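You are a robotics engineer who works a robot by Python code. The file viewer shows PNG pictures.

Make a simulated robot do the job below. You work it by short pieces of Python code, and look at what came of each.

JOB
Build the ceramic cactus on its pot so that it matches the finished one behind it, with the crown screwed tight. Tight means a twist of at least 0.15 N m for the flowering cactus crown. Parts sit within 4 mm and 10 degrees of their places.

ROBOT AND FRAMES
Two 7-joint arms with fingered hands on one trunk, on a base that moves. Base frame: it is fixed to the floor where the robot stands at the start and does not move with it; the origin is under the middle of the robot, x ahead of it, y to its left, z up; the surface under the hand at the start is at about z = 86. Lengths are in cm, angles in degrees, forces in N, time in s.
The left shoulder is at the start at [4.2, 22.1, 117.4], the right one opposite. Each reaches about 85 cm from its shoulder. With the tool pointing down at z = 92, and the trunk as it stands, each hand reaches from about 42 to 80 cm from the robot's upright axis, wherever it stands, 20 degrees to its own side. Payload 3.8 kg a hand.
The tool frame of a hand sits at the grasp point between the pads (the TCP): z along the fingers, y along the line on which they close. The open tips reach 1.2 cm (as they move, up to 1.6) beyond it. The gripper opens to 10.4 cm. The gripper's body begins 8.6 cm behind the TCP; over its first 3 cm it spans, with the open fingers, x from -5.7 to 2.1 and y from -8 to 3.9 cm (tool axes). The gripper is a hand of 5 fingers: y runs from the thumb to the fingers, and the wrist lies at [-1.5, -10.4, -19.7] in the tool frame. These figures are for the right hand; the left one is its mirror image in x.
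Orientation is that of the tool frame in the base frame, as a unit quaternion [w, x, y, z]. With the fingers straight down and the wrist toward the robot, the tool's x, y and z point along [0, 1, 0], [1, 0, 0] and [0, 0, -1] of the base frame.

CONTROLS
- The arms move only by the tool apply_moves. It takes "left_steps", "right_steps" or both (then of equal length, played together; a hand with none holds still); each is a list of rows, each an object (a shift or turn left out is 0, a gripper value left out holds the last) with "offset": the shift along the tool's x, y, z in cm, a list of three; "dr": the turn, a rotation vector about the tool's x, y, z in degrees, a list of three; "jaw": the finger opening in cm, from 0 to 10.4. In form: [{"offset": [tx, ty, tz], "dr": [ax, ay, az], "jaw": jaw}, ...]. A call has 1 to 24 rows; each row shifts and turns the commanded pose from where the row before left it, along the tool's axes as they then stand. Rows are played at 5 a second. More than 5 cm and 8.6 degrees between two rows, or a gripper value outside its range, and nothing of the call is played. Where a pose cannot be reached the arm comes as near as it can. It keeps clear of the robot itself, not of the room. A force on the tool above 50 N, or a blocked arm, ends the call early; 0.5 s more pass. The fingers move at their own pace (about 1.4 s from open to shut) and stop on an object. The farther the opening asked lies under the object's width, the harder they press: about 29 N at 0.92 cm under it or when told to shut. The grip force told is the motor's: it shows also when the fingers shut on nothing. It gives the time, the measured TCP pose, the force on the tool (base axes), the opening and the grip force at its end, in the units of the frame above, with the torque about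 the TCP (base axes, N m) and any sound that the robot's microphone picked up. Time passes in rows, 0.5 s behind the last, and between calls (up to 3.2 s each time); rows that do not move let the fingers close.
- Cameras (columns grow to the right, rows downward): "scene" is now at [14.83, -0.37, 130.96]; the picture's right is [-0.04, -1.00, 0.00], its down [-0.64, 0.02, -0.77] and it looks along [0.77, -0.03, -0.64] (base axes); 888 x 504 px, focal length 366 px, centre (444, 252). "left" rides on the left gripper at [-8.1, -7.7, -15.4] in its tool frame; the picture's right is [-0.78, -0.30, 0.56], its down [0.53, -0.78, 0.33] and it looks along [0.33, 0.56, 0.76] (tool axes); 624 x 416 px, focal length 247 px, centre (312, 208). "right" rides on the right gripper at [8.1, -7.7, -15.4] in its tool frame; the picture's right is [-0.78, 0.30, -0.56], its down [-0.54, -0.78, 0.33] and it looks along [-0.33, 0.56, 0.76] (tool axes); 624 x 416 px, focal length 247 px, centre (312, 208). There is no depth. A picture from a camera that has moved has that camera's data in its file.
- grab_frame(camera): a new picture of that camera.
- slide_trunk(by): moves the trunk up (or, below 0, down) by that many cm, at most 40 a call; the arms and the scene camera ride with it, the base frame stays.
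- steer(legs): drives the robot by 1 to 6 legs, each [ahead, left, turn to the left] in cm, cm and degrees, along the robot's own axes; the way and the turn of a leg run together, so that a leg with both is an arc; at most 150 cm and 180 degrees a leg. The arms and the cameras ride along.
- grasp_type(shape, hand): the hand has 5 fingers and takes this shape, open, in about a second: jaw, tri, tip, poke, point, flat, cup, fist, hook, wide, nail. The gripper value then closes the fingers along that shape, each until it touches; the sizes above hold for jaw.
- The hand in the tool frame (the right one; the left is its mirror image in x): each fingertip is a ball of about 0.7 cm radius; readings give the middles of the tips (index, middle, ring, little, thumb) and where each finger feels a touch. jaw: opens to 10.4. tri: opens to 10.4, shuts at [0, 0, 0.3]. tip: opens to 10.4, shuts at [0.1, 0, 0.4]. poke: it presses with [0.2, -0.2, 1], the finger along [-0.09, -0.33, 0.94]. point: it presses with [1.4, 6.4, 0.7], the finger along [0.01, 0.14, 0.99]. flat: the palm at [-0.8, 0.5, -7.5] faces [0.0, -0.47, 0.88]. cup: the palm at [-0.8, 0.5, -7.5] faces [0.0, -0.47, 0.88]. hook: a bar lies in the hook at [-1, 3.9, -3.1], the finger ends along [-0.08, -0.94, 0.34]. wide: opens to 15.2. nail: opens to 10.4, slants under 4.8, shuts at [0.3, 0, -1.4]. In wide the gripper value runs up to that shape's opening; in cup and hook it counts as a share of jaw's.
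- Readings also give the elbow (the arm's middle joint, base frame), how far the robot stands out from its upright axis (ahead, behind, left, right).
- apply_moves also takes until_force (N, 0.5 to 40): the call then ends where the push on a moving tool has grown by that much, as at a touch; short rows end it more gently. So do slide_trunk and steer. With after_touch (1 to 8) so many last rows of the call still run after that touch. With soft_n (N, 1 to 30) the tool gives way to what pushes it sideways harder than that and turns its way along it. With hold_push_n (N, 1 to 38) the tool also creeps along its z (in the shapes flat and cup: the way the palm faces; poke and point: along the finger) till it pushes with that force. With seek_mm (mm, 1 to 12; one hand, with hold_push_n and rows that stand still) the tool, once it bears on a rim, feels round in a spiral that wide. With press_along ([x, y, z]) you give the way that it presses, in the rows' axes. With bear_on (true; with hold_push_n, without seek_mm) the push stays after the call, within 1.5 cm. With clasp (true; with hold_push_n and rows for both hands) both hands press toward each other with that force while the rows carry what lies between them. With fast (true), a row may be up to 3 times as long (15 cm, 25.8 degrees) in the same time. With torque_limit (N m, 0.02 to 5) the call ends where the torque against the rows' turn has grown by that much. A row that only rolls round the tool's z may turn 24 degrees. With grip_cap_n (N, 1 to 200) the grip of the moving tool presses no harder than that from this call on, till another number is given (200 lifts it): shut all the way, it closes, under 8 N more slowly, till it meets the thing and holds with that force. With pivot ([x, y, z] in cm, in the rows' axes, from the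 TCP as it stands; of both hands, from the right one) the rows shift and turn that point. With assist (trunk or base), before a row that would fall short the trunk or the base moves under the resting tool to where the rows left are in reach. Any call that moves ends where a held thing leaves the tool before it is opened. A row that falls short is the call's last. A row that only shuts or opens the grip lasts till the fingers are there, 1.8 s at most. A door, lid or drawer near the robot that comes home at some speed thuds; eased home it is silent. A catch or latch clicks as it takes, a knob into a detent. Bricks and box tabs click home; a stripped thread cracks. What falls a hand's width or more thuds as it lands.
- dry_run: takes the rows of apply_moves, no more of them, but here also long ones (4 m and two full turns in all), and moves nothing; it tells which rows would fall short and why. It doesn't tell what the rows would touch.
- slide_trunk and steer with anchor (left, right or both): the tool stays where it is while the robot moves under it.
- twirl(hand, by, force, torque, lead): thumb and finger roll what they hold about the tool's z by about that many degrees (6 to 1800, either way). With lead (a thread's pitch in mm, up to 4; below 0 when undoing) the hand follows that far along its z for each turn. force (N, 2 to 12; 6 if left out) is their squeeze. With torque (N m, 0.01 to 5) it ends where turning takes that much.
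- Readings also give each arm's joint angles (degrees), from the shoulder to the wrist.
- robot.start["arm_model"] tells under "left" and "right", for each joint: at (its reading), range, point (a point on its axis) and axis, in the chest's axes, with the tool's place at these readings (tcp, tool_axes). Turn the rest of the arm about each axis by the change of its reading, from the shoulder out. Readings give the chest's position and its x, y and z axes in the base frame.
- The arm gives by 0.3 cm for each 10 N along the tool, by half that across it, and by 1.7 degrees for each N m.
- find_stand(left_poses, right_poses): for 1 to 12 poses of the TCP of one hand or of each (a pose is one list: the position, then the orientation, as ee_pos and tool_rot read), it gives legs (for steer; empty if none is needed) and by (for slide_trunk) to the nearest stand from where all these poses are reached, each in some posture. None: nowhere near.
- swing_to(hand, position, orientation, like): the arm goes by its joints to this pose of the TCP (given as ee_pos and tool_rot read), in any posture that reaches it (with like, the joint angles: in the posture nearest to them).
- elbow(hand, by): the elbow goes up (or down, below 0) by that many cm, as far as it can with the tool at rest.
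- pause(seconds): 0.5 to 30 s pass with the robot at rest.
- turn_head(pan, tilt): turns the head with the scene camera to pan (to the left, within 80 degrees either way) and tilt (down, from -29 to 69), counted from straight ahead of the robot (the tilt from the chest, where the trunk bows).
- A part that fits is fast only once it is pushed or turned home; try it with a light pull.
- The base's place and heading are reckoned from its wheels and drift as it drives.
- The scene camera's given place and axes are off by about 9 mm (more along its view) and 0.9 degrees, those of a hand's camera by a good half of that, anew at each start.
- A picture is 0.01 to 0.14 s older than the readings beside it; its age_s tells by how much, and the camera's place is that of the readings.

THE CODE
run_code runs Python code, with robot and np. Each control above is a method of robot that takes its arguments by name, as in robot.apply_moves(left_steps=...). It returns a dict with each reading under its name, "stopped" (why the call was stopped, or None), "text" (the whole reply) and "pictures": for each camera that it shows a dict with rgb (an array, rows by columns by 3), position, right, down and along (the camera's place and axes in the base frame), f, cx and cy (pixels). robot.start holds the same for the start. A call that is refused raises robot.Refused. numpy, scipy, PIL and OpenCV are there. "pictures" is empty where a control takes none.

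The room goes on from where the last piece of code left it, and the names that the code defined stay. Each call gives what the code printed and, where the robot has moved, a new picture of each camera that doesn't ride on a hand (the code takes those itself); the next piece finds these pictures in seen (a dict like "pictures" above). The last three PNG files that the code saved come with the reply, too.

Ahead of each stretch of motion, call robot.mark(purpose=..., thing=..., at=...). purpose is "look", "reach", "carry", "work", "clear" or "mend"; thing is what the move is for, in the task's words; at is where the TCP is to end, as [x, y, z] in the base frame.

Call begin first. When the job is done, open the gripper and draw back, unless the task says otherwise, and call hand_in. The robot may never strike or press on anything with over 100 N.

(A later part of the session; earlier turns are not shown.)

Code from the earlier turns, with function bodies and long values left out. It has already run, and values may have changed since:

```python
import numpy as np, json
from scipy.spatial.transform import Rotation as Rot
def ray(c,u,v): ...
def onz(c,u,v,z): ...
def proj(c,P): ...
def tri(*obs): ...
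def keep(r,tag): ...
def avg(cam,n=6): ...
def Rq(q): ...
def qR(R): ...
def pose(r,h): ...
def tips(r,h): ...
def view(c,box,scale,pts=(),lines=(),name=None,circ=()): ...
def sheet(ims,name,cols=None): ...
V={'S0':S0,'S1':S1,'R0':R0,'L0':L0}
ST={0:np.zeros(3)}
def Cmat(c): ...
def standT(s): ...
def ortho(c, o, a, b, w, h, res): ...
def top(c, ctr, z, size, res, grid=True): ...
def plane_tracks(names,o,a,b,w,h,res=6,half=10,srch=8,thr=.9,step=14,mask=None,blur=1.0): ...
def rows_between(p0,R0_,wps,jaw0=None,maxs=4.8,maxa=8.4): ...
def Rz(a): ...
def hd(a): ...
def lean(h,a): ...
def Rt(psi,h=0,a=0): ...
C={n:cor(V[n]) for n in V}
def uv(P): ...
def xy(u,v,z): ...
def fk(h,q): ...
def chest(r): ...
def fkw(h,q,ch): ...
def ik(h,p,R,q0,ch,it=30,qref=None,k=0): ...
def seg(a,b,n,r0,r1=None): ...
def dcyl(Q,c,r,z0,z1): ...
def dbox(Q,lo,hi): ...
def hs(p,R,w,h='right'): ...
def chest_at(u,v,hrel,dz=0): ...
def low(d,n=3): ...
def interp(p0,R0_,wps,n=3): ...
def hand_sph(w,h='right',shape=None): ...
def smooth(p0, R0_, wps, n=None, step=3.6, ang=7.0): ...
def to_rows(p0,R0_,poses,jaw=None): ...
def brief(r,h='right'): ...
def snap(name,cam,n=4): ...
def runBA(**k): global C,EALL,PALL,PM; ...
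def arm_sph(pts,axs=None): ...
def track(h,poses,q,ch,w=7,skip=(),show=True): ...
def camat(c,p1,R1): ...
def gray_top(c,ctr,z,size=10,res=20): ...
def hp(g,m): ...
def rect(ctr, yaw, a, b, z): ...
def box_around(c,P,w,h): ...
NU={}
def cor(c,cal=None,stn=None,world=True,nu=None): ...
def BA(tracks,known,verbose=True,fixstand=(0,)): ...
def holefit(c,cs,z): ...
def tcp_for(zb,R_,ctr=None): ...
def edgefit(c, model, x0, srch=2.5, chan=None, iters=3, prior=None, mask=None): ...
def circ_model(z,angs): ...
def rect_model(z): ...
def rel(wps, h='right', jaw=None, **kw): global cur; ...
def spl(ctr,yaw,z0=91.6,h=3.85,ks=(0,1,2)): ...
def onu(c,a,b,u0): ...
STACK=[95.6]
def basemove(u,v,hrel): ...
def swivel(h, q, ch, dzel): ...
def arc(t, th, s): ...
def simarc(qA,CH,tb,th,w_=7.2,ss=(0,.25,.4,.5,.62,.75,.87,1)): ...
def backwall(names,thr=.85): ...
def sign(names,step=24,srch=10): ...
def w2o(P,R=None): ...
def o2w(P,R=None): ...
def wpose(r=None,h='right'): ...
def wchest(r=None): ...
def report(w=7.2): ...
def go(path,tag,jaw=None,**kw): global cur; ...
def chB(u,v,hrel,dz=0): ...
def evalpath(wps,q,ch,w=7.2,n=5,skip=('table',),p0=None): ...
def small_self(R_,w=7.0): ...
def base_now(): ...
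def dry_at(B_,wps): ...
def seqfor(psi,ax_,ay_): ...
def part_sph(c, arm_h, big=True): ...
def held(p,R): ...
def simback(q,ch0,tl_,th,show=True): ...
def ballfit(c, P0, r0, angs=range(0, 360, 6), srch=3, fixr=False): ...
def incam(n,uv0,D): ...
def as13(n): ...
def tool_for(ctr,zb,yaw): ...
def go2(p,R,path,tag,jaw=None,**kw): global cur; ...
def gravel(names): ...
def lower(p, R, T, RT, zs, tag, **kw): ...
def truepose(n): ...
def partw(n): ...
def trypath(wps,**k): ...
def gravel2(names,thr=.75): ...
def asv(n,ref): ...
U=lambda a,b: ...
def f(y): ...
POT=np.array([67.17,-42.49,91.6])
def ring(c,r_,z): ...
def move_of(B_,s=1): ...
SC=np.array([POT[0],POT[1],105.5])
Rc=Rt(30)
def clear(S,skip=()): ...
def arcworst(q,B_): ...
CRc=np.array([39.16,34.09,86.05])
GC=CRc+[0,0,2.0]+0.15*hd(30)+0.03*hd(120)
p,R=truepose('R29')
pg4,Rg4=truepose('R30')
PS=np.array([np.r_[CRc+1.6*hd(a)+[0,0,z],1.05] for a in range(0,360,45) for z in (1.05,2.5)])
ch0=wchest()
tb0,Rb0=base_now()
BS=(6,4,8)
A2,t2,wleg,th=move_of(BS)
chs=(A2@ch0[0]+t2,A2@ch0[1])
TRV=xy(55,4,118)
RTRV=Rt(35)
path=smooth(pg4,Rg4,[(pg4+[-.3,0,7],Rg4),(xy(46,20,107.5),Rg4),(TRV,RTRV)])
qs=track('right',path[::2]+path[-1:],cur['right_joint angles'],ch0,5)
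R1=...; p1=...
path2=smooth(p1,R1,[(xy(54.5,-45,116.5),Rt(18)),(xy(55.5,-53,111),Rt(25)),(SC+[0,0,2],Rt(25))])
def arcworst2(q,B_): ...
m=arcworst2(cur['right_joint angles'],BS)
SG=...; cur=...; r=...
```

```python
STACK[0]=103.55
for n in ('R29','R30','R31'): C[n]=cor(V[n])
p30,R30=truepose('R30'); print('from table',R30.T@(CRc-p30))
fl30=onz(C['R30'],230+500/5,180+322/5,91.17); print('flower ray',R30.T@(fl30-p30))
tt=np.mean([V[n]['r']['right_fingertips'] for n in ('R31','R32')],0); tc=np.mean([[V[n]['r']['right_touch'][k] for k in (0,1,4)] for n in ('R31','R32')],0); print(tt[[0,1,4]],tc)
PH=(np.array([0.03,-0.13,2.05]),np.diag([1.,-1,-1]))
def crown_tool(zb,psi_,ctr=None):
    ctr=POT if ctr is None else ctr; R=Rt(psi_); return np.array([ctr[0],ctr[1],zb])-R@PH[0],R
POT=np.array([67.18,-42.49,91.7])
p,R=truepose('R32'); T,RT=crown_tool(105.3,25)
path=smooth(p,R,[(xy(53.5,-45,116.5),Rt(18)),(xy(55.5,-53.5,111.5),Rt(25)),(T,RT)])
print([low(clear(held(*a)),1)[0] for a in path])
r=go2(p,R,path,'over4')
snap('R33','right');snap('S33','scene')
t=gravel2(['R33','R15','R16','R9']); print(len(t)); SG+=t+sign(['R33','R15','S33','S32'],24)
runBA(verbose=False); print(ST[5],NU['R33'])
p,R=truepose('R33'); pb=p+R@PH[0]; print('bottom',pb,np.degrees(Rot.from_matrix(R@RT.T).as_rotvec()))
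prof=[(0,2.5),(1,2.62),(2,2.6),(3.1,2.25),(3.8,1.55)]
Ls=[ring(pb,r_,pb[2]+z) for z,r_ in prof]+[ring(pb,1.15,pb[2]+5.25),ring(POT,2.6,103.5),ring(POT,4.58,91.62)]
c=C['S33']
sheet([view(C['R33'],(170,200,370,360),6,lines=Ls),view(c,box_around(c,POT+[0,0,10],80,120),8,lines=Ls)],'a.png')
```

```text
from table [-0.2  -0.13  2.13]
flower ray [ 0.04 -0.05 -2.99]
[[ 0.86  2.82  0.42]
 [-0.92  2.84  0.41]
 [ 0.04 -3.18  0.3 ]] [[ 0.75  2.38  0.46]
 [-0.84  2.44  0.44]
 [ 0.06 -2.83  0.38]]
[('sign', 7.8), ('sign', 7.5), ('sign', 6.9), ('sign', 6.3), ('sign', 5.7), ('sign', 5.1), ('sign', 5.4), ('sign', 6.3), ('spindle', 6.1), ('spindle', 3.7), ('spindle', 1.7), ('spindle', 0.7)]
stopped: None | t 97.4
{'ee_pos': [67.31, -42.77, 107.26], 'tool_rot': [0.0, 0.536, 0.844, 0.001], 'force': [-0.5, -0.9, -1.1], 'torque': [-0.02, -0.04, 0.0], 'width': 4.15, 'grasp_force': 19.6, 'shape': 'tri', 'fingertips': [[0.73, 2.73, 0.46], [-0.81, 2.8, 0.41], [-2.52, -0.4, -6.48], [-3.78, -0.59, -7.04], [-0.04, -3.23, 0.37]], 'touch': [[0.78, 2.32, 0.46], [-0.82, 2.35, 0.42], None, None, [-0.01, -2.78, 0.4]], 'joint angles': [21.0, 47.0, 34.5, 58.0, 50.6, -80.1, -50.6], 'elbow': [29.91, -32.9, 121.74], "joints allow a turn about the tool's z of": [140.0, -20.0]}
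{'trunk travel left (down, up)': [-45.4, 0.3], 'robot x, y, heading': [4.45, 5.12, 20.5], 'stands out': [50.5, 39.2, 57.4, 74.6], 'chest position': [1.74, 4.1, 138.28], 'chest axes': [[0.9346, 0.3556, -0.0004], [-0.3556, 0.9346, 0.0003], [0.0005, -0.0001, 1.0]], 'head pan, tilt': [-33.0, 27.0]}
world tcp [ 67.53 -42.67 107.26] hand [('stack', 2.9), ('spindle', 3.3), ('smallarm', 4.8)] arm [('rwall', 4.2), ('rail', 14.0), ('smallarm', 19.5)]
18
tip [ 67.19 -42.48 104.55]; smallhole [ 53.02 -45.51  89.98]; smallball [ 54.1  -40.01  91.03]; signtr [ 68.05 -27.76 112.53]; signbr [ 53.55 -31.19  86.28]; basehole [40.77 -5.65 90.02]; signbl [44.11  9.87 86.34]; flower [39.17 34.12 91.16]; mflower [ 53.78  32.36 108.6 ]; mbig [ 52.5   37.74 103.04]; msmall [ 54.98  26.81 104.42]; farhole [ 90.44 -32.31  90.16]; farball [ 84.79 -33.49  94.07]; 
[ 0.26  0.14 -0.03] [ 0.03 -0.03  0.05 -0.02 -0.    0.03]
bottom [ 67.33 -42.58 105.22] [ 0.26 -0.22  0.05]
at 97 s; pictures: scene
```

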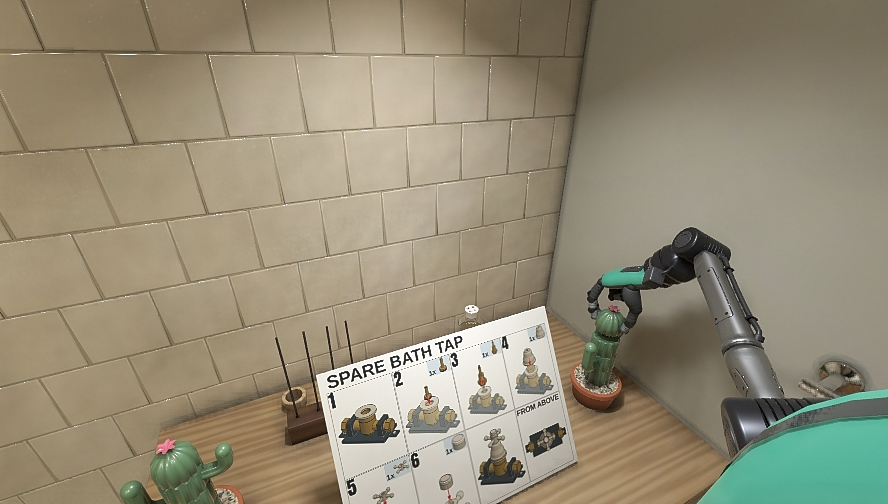

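View /workdir/runs/start0/a.png

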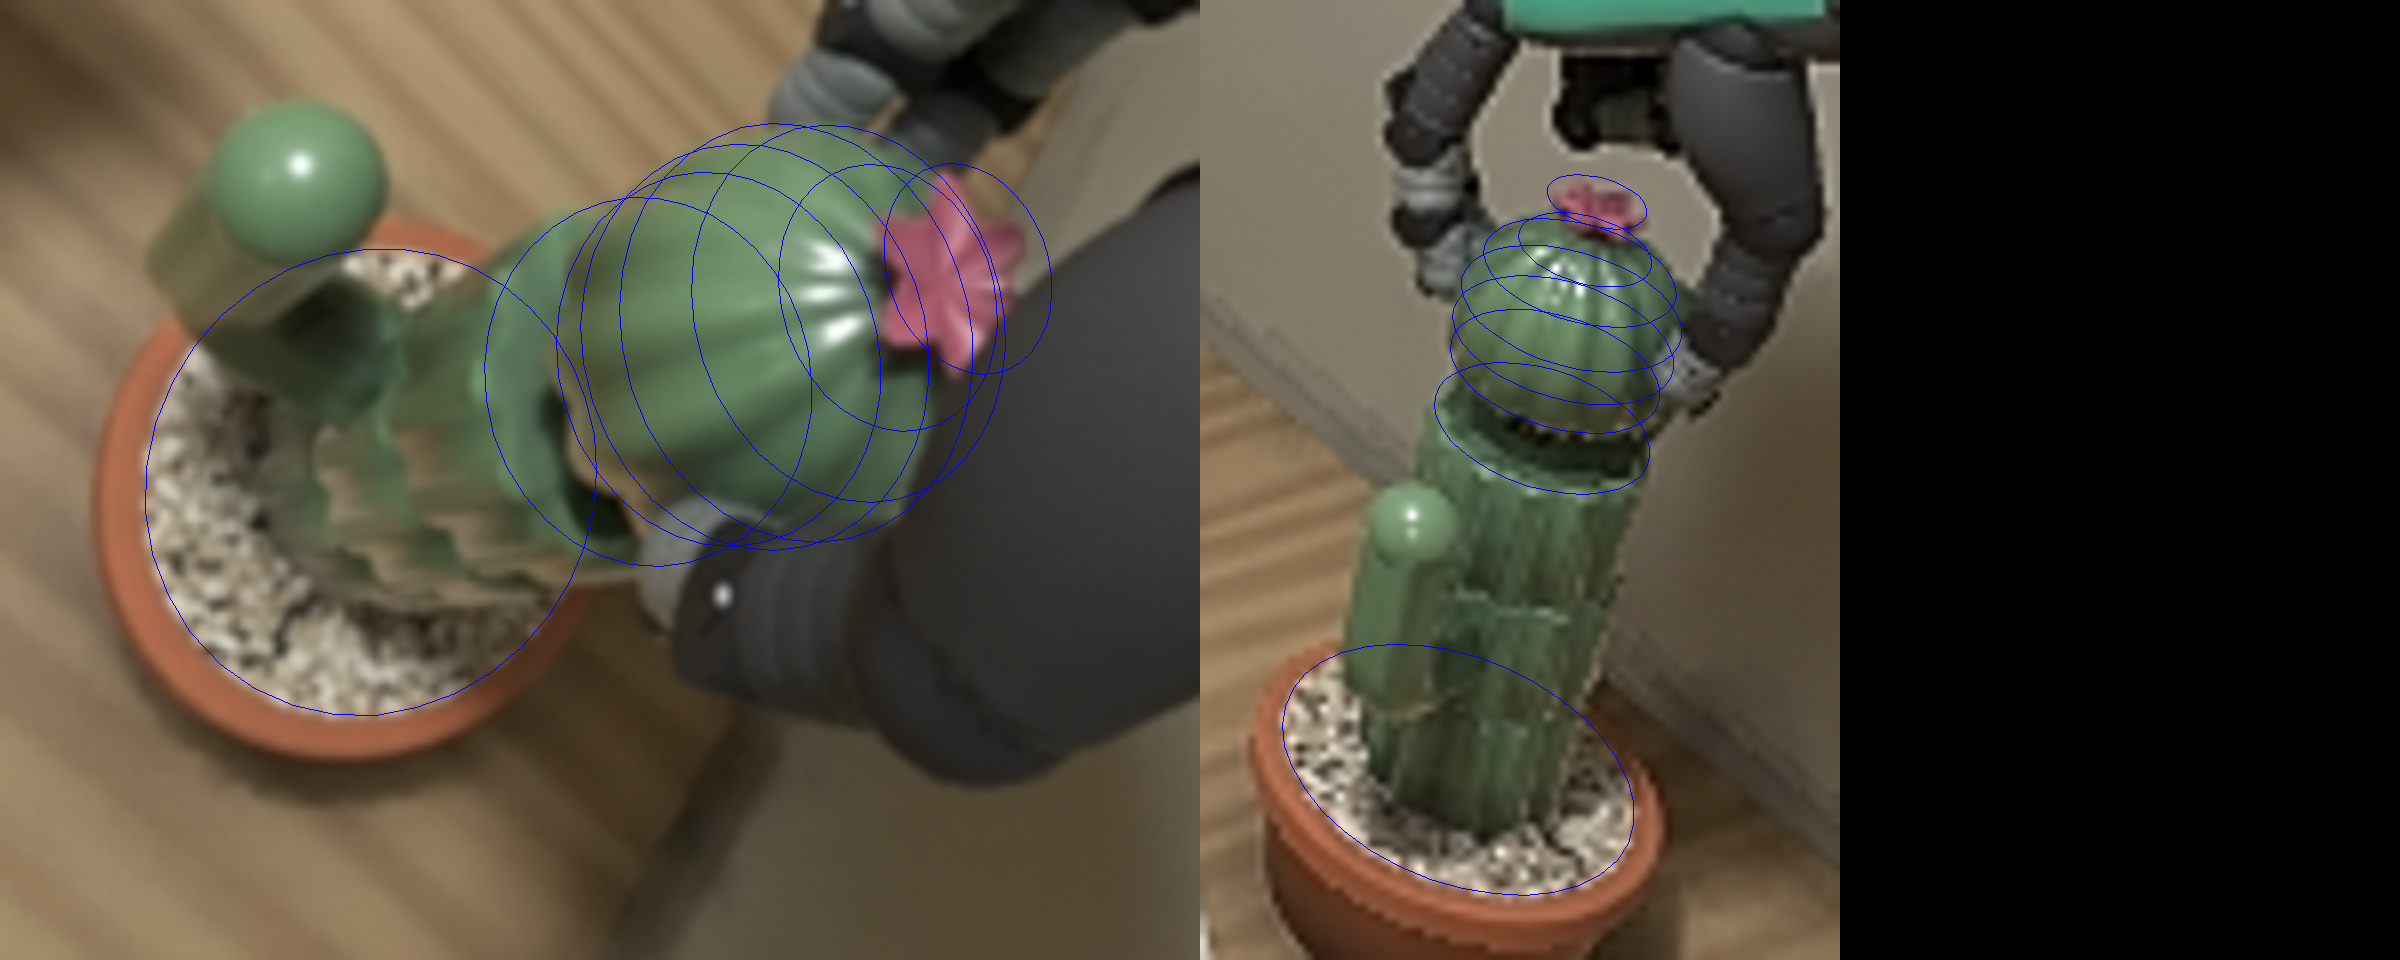

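```python
T,RT=crown_tool(105.3,25)
r=lower(p,R,T,RT,[.25,.5,.7,.9,1.1,1.3,1.5,1.7,1.9],'set4',until_force=4)
snap('R34','right');snap('S34','scene')
SG+=gravel2(['R34','R33','R15'])+sign(['R34','R33'],24); runBA(verbose=False)
p,R=truepose('R34'); pb=p+R@PH[0]; print('bottom',pb)
def look2(rn,sn,name='d.png'):
    c=cor(V[sn]); sheet([view(V[rn],(190,200,360,350),5),view(c,box_around(c,POT+[0,0,11],80,94),8)],name)
look2('R34','S34')
```

```text
stopped: stopped in row 9 (right hand): the force on the tool changed by as much as was asked; the commanded pose now lies on the row's line, as far along as the tool got | t 99.6
{'ee_pos': [67.13, -42.67, 106.13], 'tool_rot': [0.001, 0.537, 0.844, -0.003], 'force': [1.2, 1.1, -0.3], 'torque': [0.01, 0.03, 0.01], 'width': 4.13, 'grasp_force': 19.7, 'shape': 'tri', 'fingertips': [[0.92, 2.61, 0.39], [-0.79, 2.88, 0.41], [-2.52, -0.4, -6.48], [-3.78, -0.59, -7.04], [-0.04, -3.23, 0.37]], 'touch': [[0.83, 2.4, 0.49], [-0.75, 2.42, 0.36], None, None, [-0.04, -2.79, 0.39]], 'joint angles': [20.0, 46.2, 34.5, 58.0, 50.3, -79.0, -51.0], 'elbow': [29.62, -32.94, 121.01], "joints allow a turn about the tool's z of": [140.0, -20.0]}
{'trunk travel left (down, up)': [-45.4, 0.3], 'robot x, y, heading': [4.45, 5.12, 20.5], 'stands out': [50.5, 39.2, 57.5, 74.3], 'chest position': [1.85, 4.1, 138.29], 'chest axes': [[0.9346, 0.3558, -0.0004], [-0.3558, 0.9346, -0.0003], [0.0002, 0.0004, 1.0]], 'head pan, tilt': [-33.0, 27.0], 'stopped in row 9 (right hand)': "the force on the tool changed by as much as was asked; the commanded pose now lies on the row's line, as far along as the tool got"}
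world tcp [ 67.38 -42.54 106.13] hand [('stack', 2.0), ('spindle', 2.8), ('smallarm', 4.2)] arm [('rwall', 4.5), ('rail', 13.6), ('smallarm', 18.5)]
tip [ 67.19 -42.48 104.54]; smallhole [ 53.02 -45.51  89.98]; smallball [ 54.1  -40.01  91.03]; signtr [ 68.05 -27.76 112.52]; signbr [ 53.56 -31.19  86.27]; basehole [40.77 -5.65 90.01]; signbl [44.11  9.87 86.34]; flower [39.18 34.12 91.16]; mflower [ 53.78  32.36 108.6 ]; mbig [ 52.5   37.74 103.04]; msmall [ 54.98  26.81 104.42]; farhole [ 90.44 -32.31  90.16]; farball [ 84.79 -33.49  94.07]; 
bottom [ 67.15 -42.46 104.12]
at 100 s; pictures: scene, d.png
```

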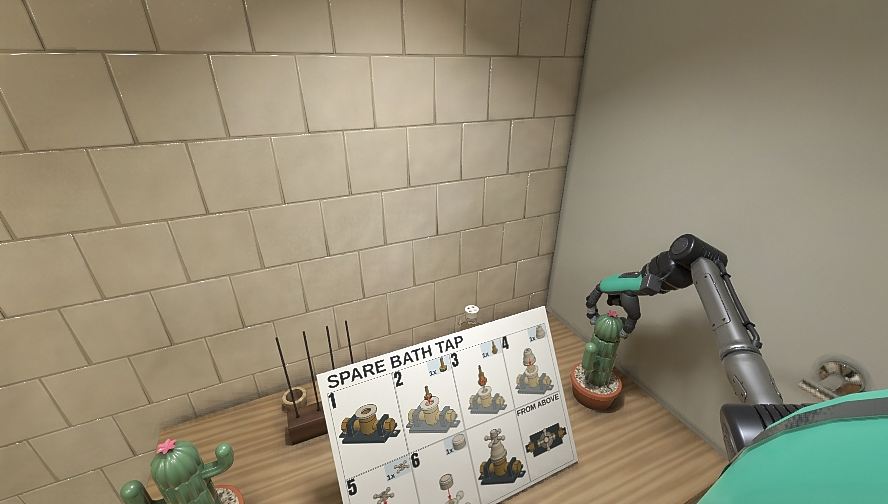

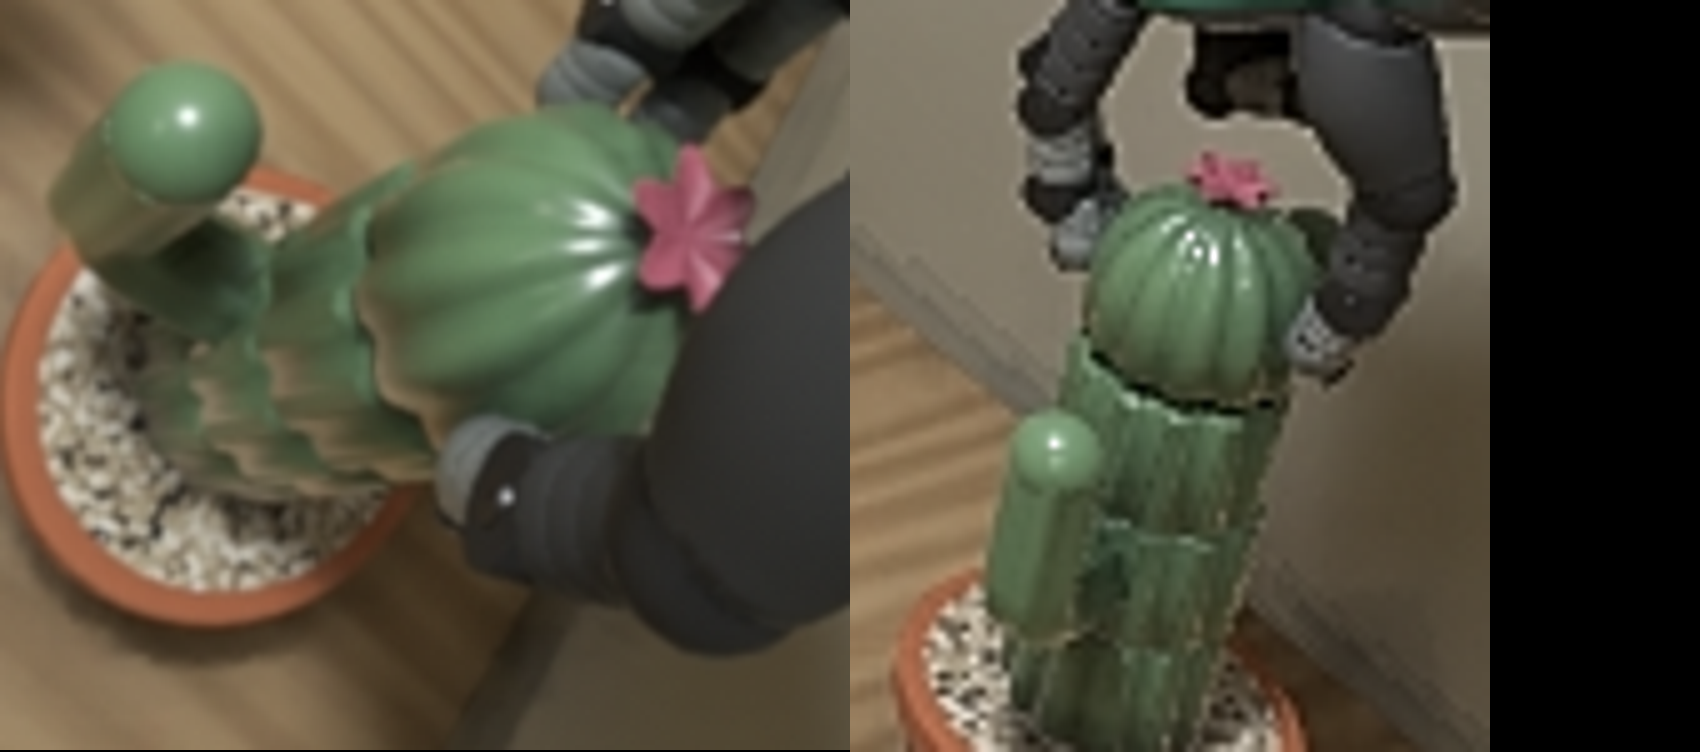

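```python
import inspect
snap('R35','right'); snap('S35','scene')
look2('R35','S35')
rows=[{'dr':[0,0,a]} for a in [8,16,20,20,20,20,16]]
try:
    d=robot.dry_run(right_steps=rows); print(d['text'] if isinstance(d,dict) else d)
except Exception as e: print(e)
from PIL import Image
Image.fromarray(np.clip(V['S35']['rgb'],0,255).astype(np.uint8)).save('s.png')
Image.fromarray(np.clip(V['R35']['rgb'],0,255).astype(np.uint8)).save('r.png')
```

```text
every row is in reach
right fingertips at the last pose, as now bent (base frame): [[67.7, -45.4, 105.7], [66.0, -45.5, 105.7], [64.6, -42.0, 112.6], [63.4, -41.7, 113.2], [67.3, -39.5, 105.7]]
at 100 s; pictures: scene, d.png, s.png, r.png
```

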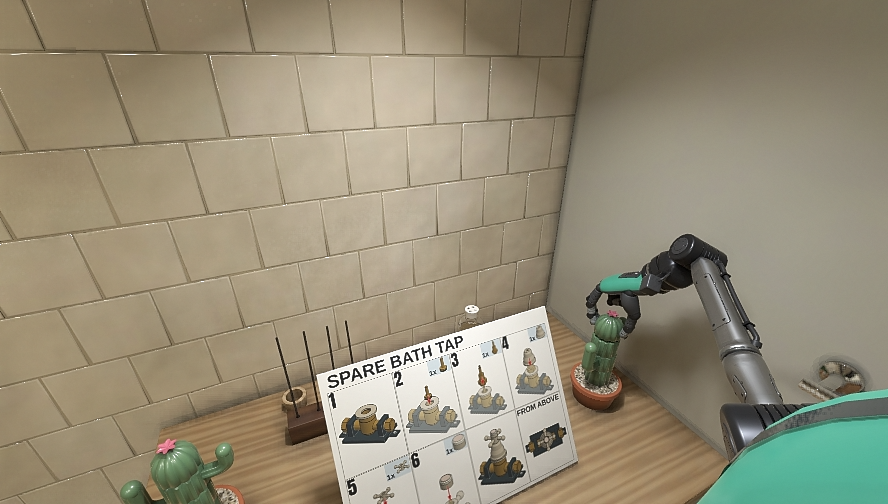

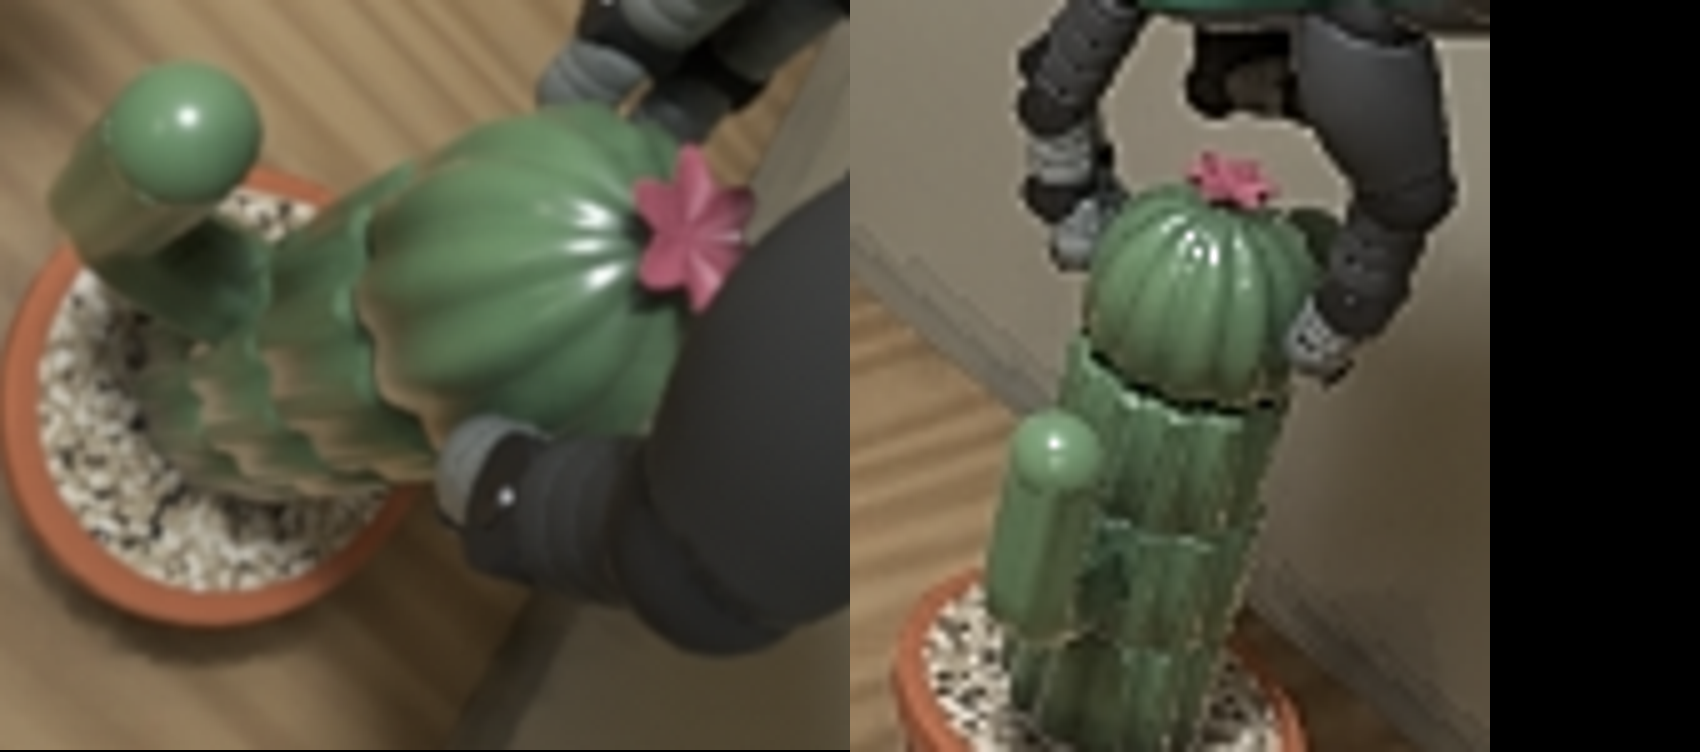

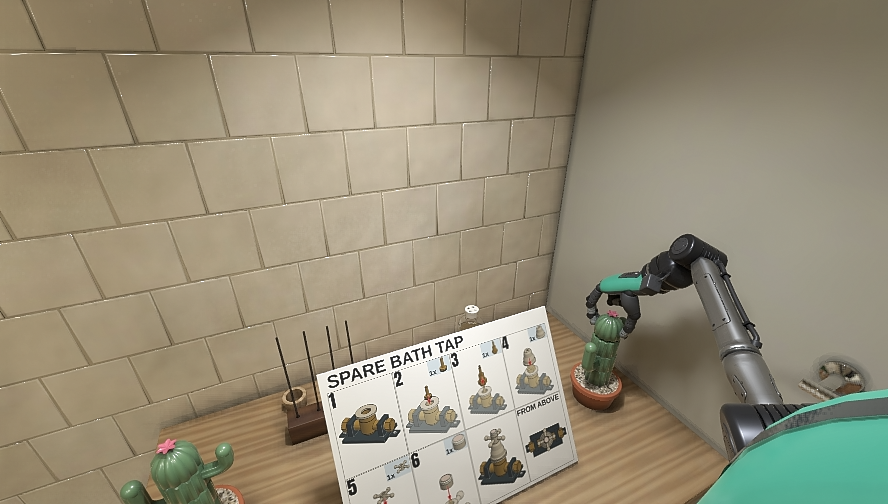

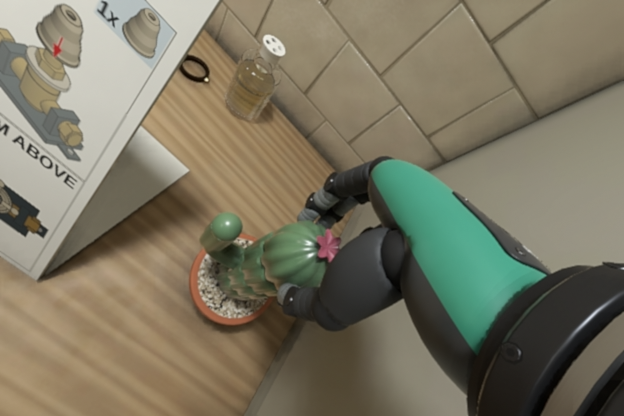

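```python
robot.mark(purpose='work',thing='flowering cactus crown',at=[67.1,-42.6,105.6])
rows=[{'dr':[0,0,a]} for a in [8,14,18,18,18,18,16,10]]
try:
    cur=keep(robot.apply_moves(right_steps=rows,pivot=[0.03,-0.13,0],hold_push_n=5,torque_limit=0.2),'screw1')
    brief(cur); print(cur['text'].splitlines()[-1])
    snap('R36','right'); snap('S36','scene'); look2('R36','S36')
except robot.Refused as e: print('refused',e)
```

```text
stopped: None | t 101.7
{'ee_pos': [66.91, -42.74, 106.15], 'tool_rot': [0.004, 0.999, -0.044, 0.001], 'force': [1.1, -0.9, 4.4], 'torque': [0.16, -0.02, 0.02], 'width': 4.19, 'grasp_force': 20.4, 'shape': 'tri', 'fingertips': [[1.01, 2.77, 0.36], [-0.96, 2.81, 0.38], [-2.52, -0.4, -6.48], [-3.78, -0.59, -7.04], [0.08, -3.23, 0.34]], 'touch': [[0.95, 2.43, 0.53], [-0.73, 2.51, 0.39], None, None, [0.14, -2.81, 0.42]], 'joint angles': [37.6, 29.4, 24.7, 58.5, -31.0, -95.5, 73.3], 'elbow': [34.95, -23.38, 119.81], "joints allow a turn about the tool's z of": [20.0, -140.0]}
{'trunk travel left (down, up)': [-45.4, 0.3], 'robot x, y, heading': [4.45, 5.12, 20.5], 'stands out': [50.5, 39.2, 57.5, 72.7], 'chest position': [1.84, 4.09, 138.29], 'chest axes': [[0.9347, 0.3555, -0.0003], [-0.3555, 0.9347, -0.0003], [0.0002, 0.0004, 1.0]], 'head pan, tilt': [-33.0, 27.0]}
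head pan, tilt: [-33.0, 27.0]
at 102 s; pictures: scene, d.png
```

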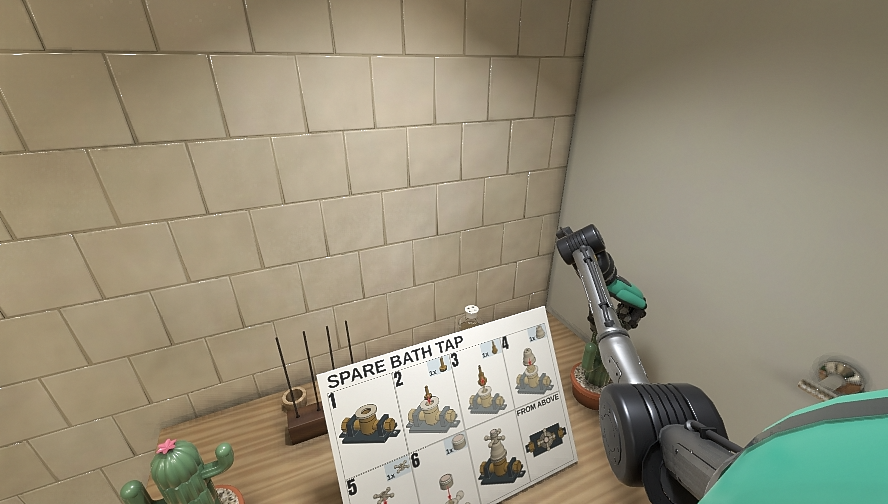

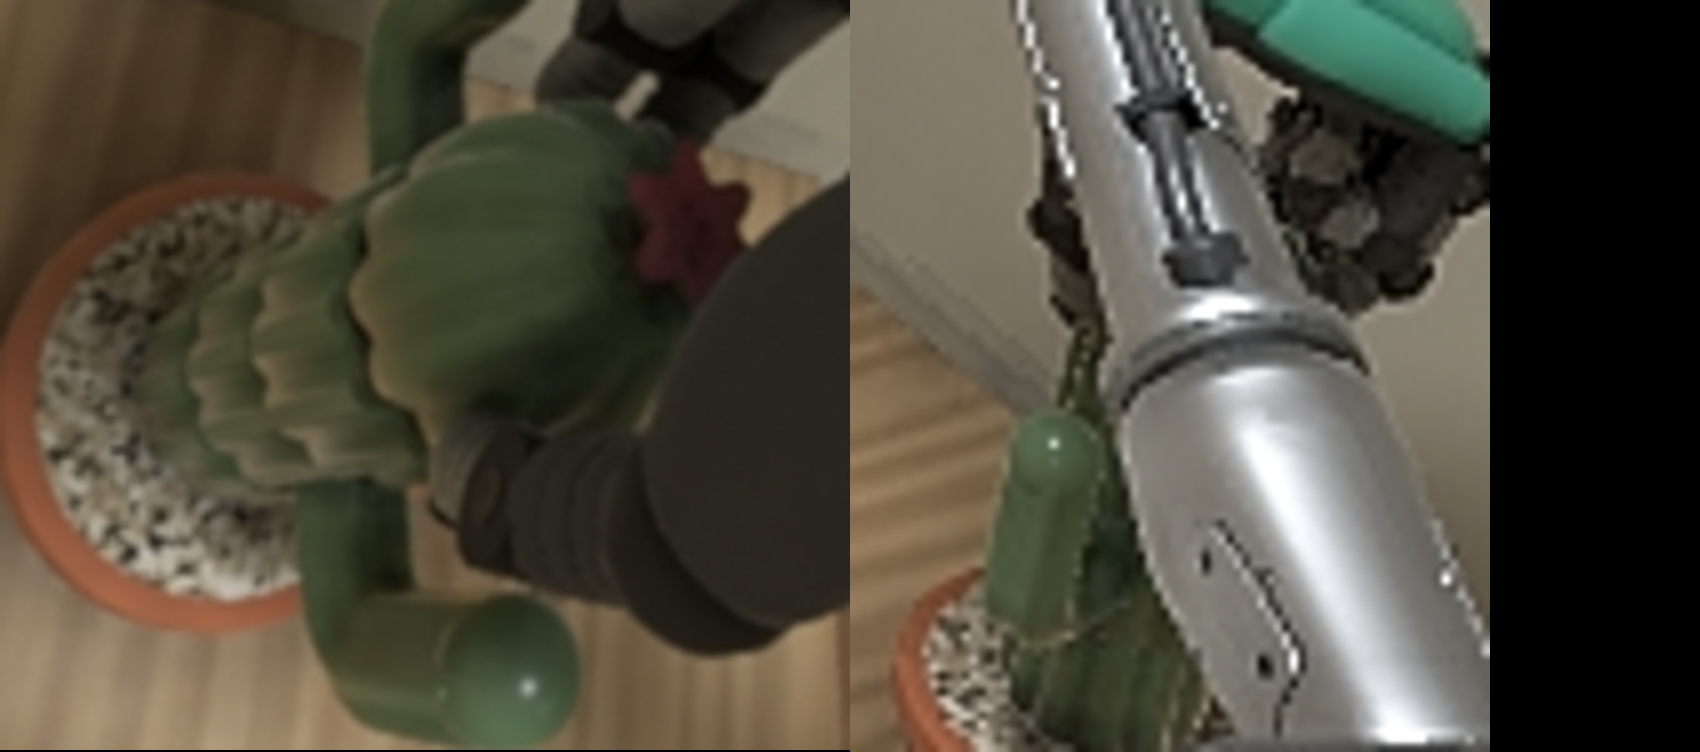

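```python
PV=[0.03,-0.13,0]
def back(dz=0.0,ang=120,jaw=5.9,lift=1.2):
    global cur
    mid=(ang-28)/4
    rows=[{'jaw':jaw},{'offset':[0,0,-lift*.55],'dr':[0,0,-6]},{'offset':[0,0,-lift*.45],'dr':[0,0,-8]}]+[{'dr':[0,0,-mid]}]*4+[{'offset':[0,0,(lift+dz)*.5],'dr':[0,0,-8]},{'offset':[0,0,(lift+dz)*.5],'dr':[0,0,-6]}]
    cur=keep(robot.apply_moves(right_steps=rows,pivot=PV),'back'); short(cur); return cur
def short(r):
    p,R=pose(r,'right'); psi=np.degrees(np.arctan2(R[1,1],R[0,1]))
    print('t',r['t'],'stop',r['stopped'],'pos',r['right_ee_pos'],'psi %.1f'%psi,'F',r['right_force'],'T',r['right_torque'],'w',r['right_width'],'g',r['right_grasp_force'],'axis',np.round(p+R@np.array([0.03,-0.13,2.05]),2)); print('   touch',r.get('right_touch'), {k:v for k,v in r.items() if 'sound' in k or 'heard' in k})
short(cur)
try:
    back(dz=-0.1)
    snap('R37','right'); snap('S37','scene'); look2('R37','S37')
except robot.Refused as e: print('refused',e)
```

```text
t 101.7 stop None pos [66.91, -42.74, 106.15] psi -95.0 F [1.1, -0.9, 4.4] T [0.16, -0.02, 0.02] w 4.19 g 20.4 axis [ 66.95 -42.63 104.1 ]
   touch [[0.95, 2.43, 0.53], [-0.73, 2.51, 0.39], None, None, [0.14, -2.81, 0.42]] {}
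t 104.8 stop None pos [67.07, -42.65, 105.97] psi 25.0 F [0.0, -0.3, 0.4] T [0.01, -0.02, 0.0] w 5.96 g 0.1 axis [ 66.93 -42.7  103.92]
   touch None {}
at 105 s; pictures: scene, d.png
```

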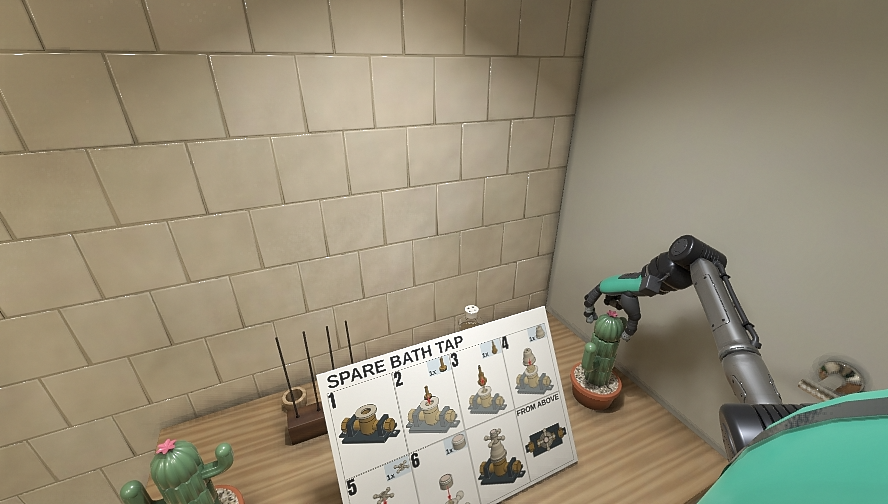

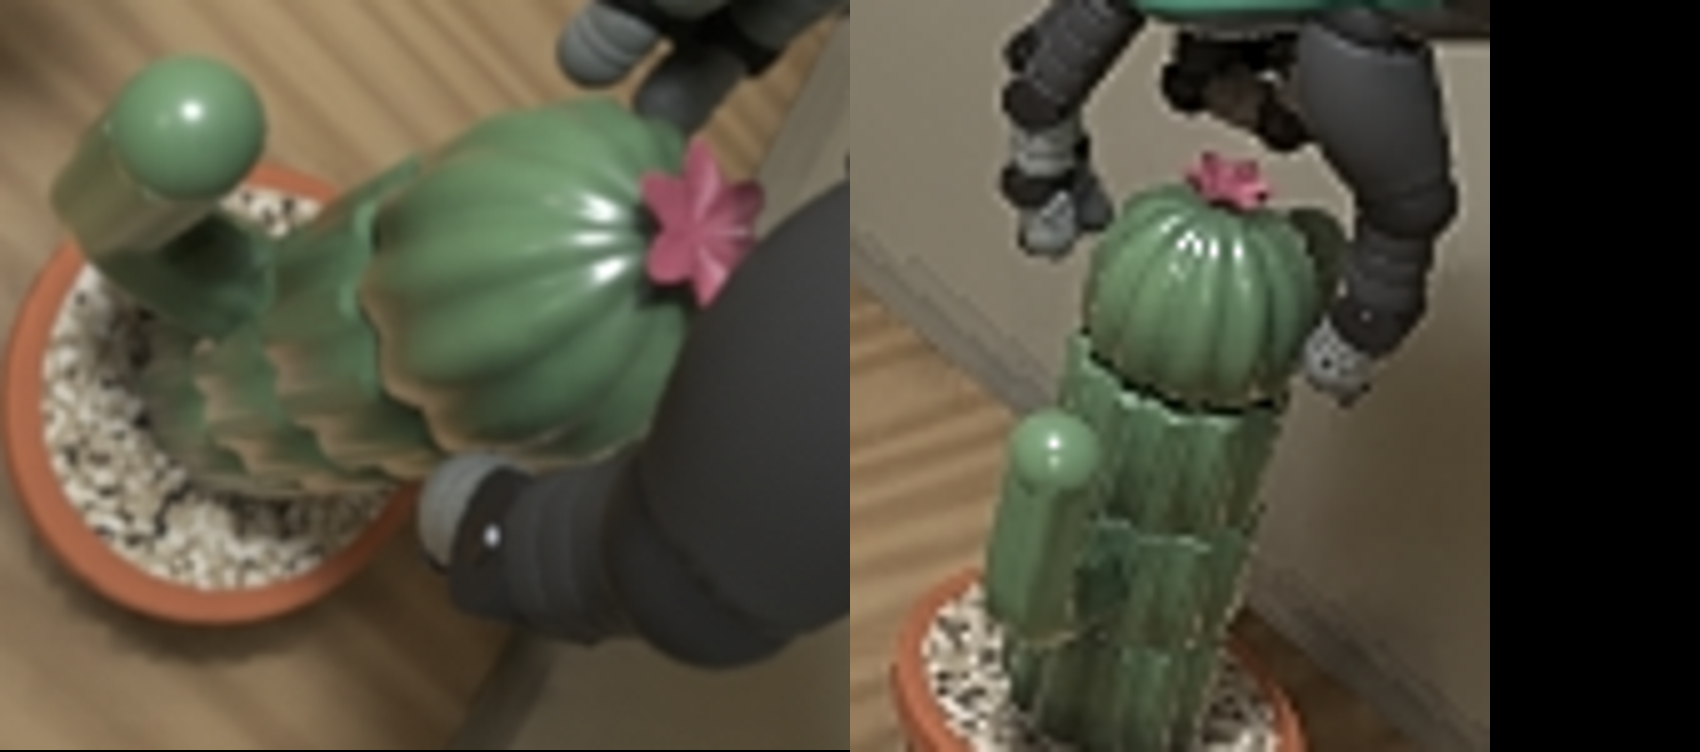

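```python
import cv2
def shift(a,b,box):
    x0,y0,x1,y1=box
    A=cv2.cvtColor(np.float32(V[a]['rgb']),cv2.COLOR_RGB2GRAY); B=cv2.cvtColor(np.float32(V[b]['rgb']),cv2.COLOR_RGB2GRAY)
    k=8; m=4
    T=cv2.resize(A[y0:y1,x0:x1],None,fx=k,fy=k,interpolation=cv2.INTER_CUBIC); I=cv2.resize(B[y0-m:y1+m,x0-m:x1+m],None,fx=k,fy=k,interpolation=cv2.INTER_CUBIC)
    res=cv2.matchTemplate(I,T,cv2.TM_CCOEFF_NORMED); _,mx,_,loc=cv2.minMaxLoc(res); return (loc[0]/k-m,loc[1]/k-m,round(mx,2))
c=cor(V['S35']); print(box_around(c,POT+[0,0,11],80,94))
bx=box_around(c,POT+[0,0,11],80,94); X0,Y0=int(bx[0]),int(bx[1])
CB=(X0+31,Y0+20,X0+54,Y0+44); PB=(X0+14,Y0+52,X0+48,Y0+85)
print('crown',shift('S35','S37',CB),'stack',shift('S35','S37',PB))
def stroke(push=5,tl=0.2,ang=(8,14,18,18,18,18,16,10),tag='screw'):
    global cur
    rows=[{'jaw':0}]+[{'dr':[0,0,a]} for a in ang]
    cur=keep(robot.apply_moves(right_steps=rows,pivot=PV,hold_push_n=push,torque_limit=tl),tag); short(cur); print(cur['text'].splitlines()[-1]); return cur
```

```text
(565, 291, 645, 385)
crown (-0.25, 0.0, 0.82) stack (-0.125, 0.0, 0.99)
at 105 s; pictures: none, as the robot has not moved
```

```python
try:
    stroke(push=6)
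    snap('R38','right')
    sheet([view(V['R36'],(190,200,360,350),5),view(V['R38'],(190,200,360,350),5)],'d.png')
except robot.Refused as e: print('refused',e)
```

```text
t 108.3 stop None pos [66.97, -42.86, 105.83] psi -95.0 F [1.7, -0.4, 6.9] T [-0.03, 0.0, -0.02] w 4.3 g 19.7 axis [ 67.01 -42.75 103.78]
   touch [[0.83, 2.55, 0.52], [-0.77, 2.39, 0.48], None, None, [0.06, -2.82, 0.39]] {}
head pan, tilt: [-33.0, 27.0]
at 108 s; pictures: scene, d.png
```

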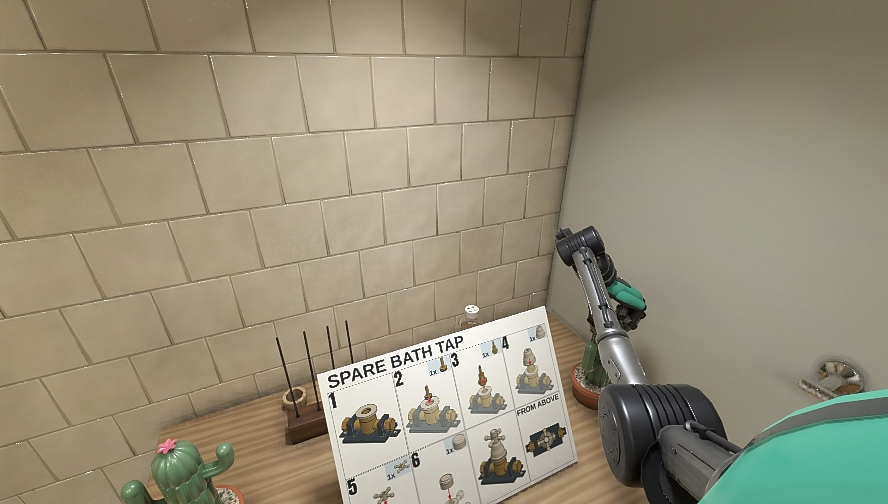

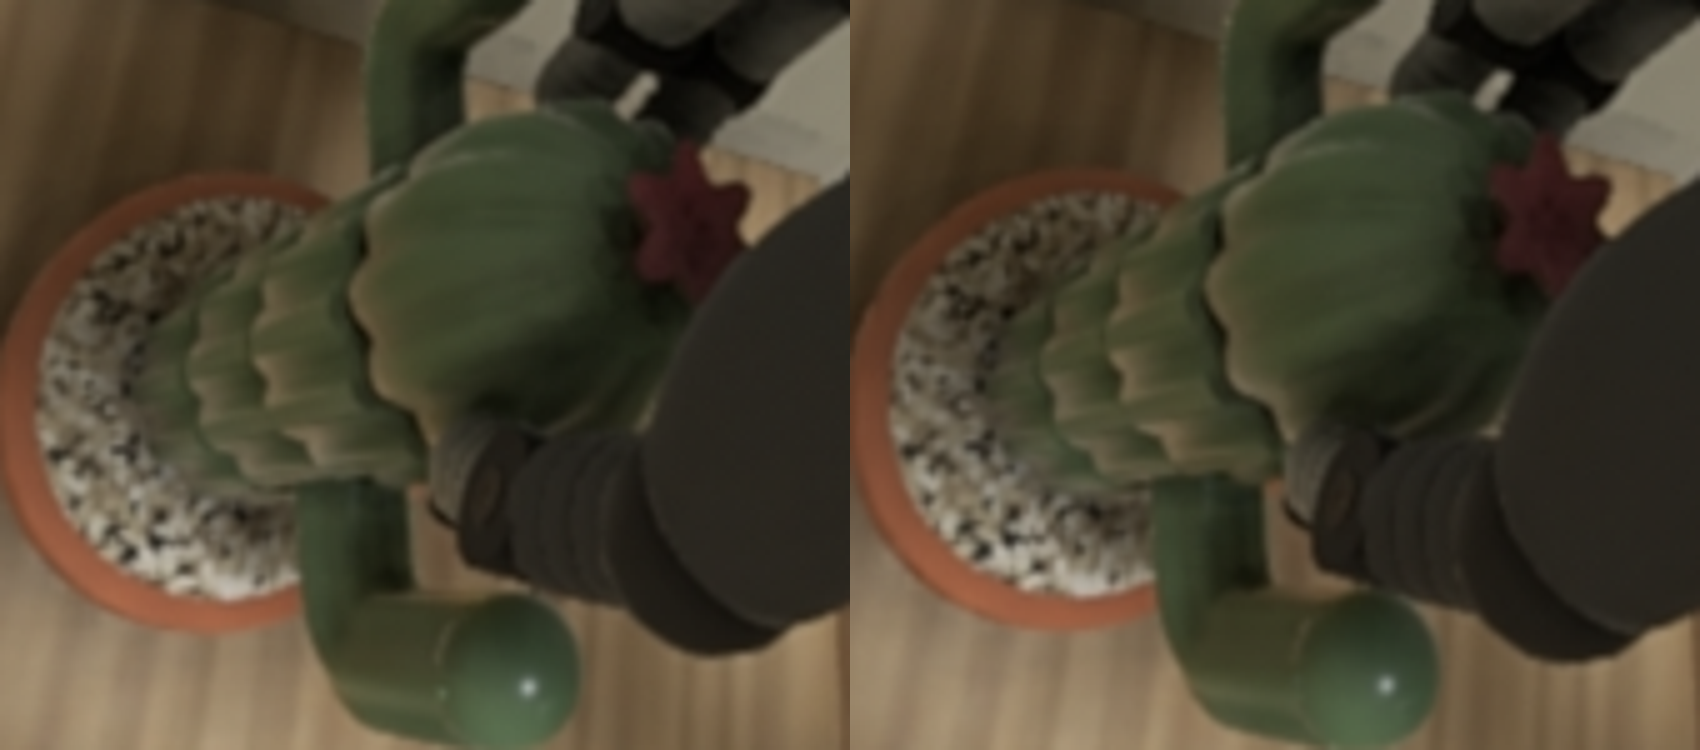

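```python
back(dz=-0.35)
snap('R39','right'); snap('S39','scene'); look2('R39','S39')
print('crown',shift('S35','S39',CB),'stack',shift('S35','S39',PB))
print('hand cam: flower',shift('R37','R39',(316,228,338,258)),'crown',shift('R37','R39',(280,230,315,280)),'topseg',shift('R37','R39',(240,250,258,290)),'gravel',shift('R37','R39',(198,260,216,305)))
```

```text
t 111.3 stop None pos [67.08, -42.65, 105.97] psi 25.1 F [-0.5, -0.2, 0.0] T [0.01, 0.0, 0.01] w 5.89 g 0.1 axis [ 66.95 -42.68 103.92]
   touch None {}
crown (-0.25, 0.125, 0.81) stack (-0.125, 0.0, 0.99)
hand cam: flower (0.125, -0.375, 0.98) crown (0.0, -0.5, 1.0) topseg (0.0, 0.0, 0.98) gravel (0.0, 0.25, 1.0)
at 111 s; pictures: scene, d.png
```

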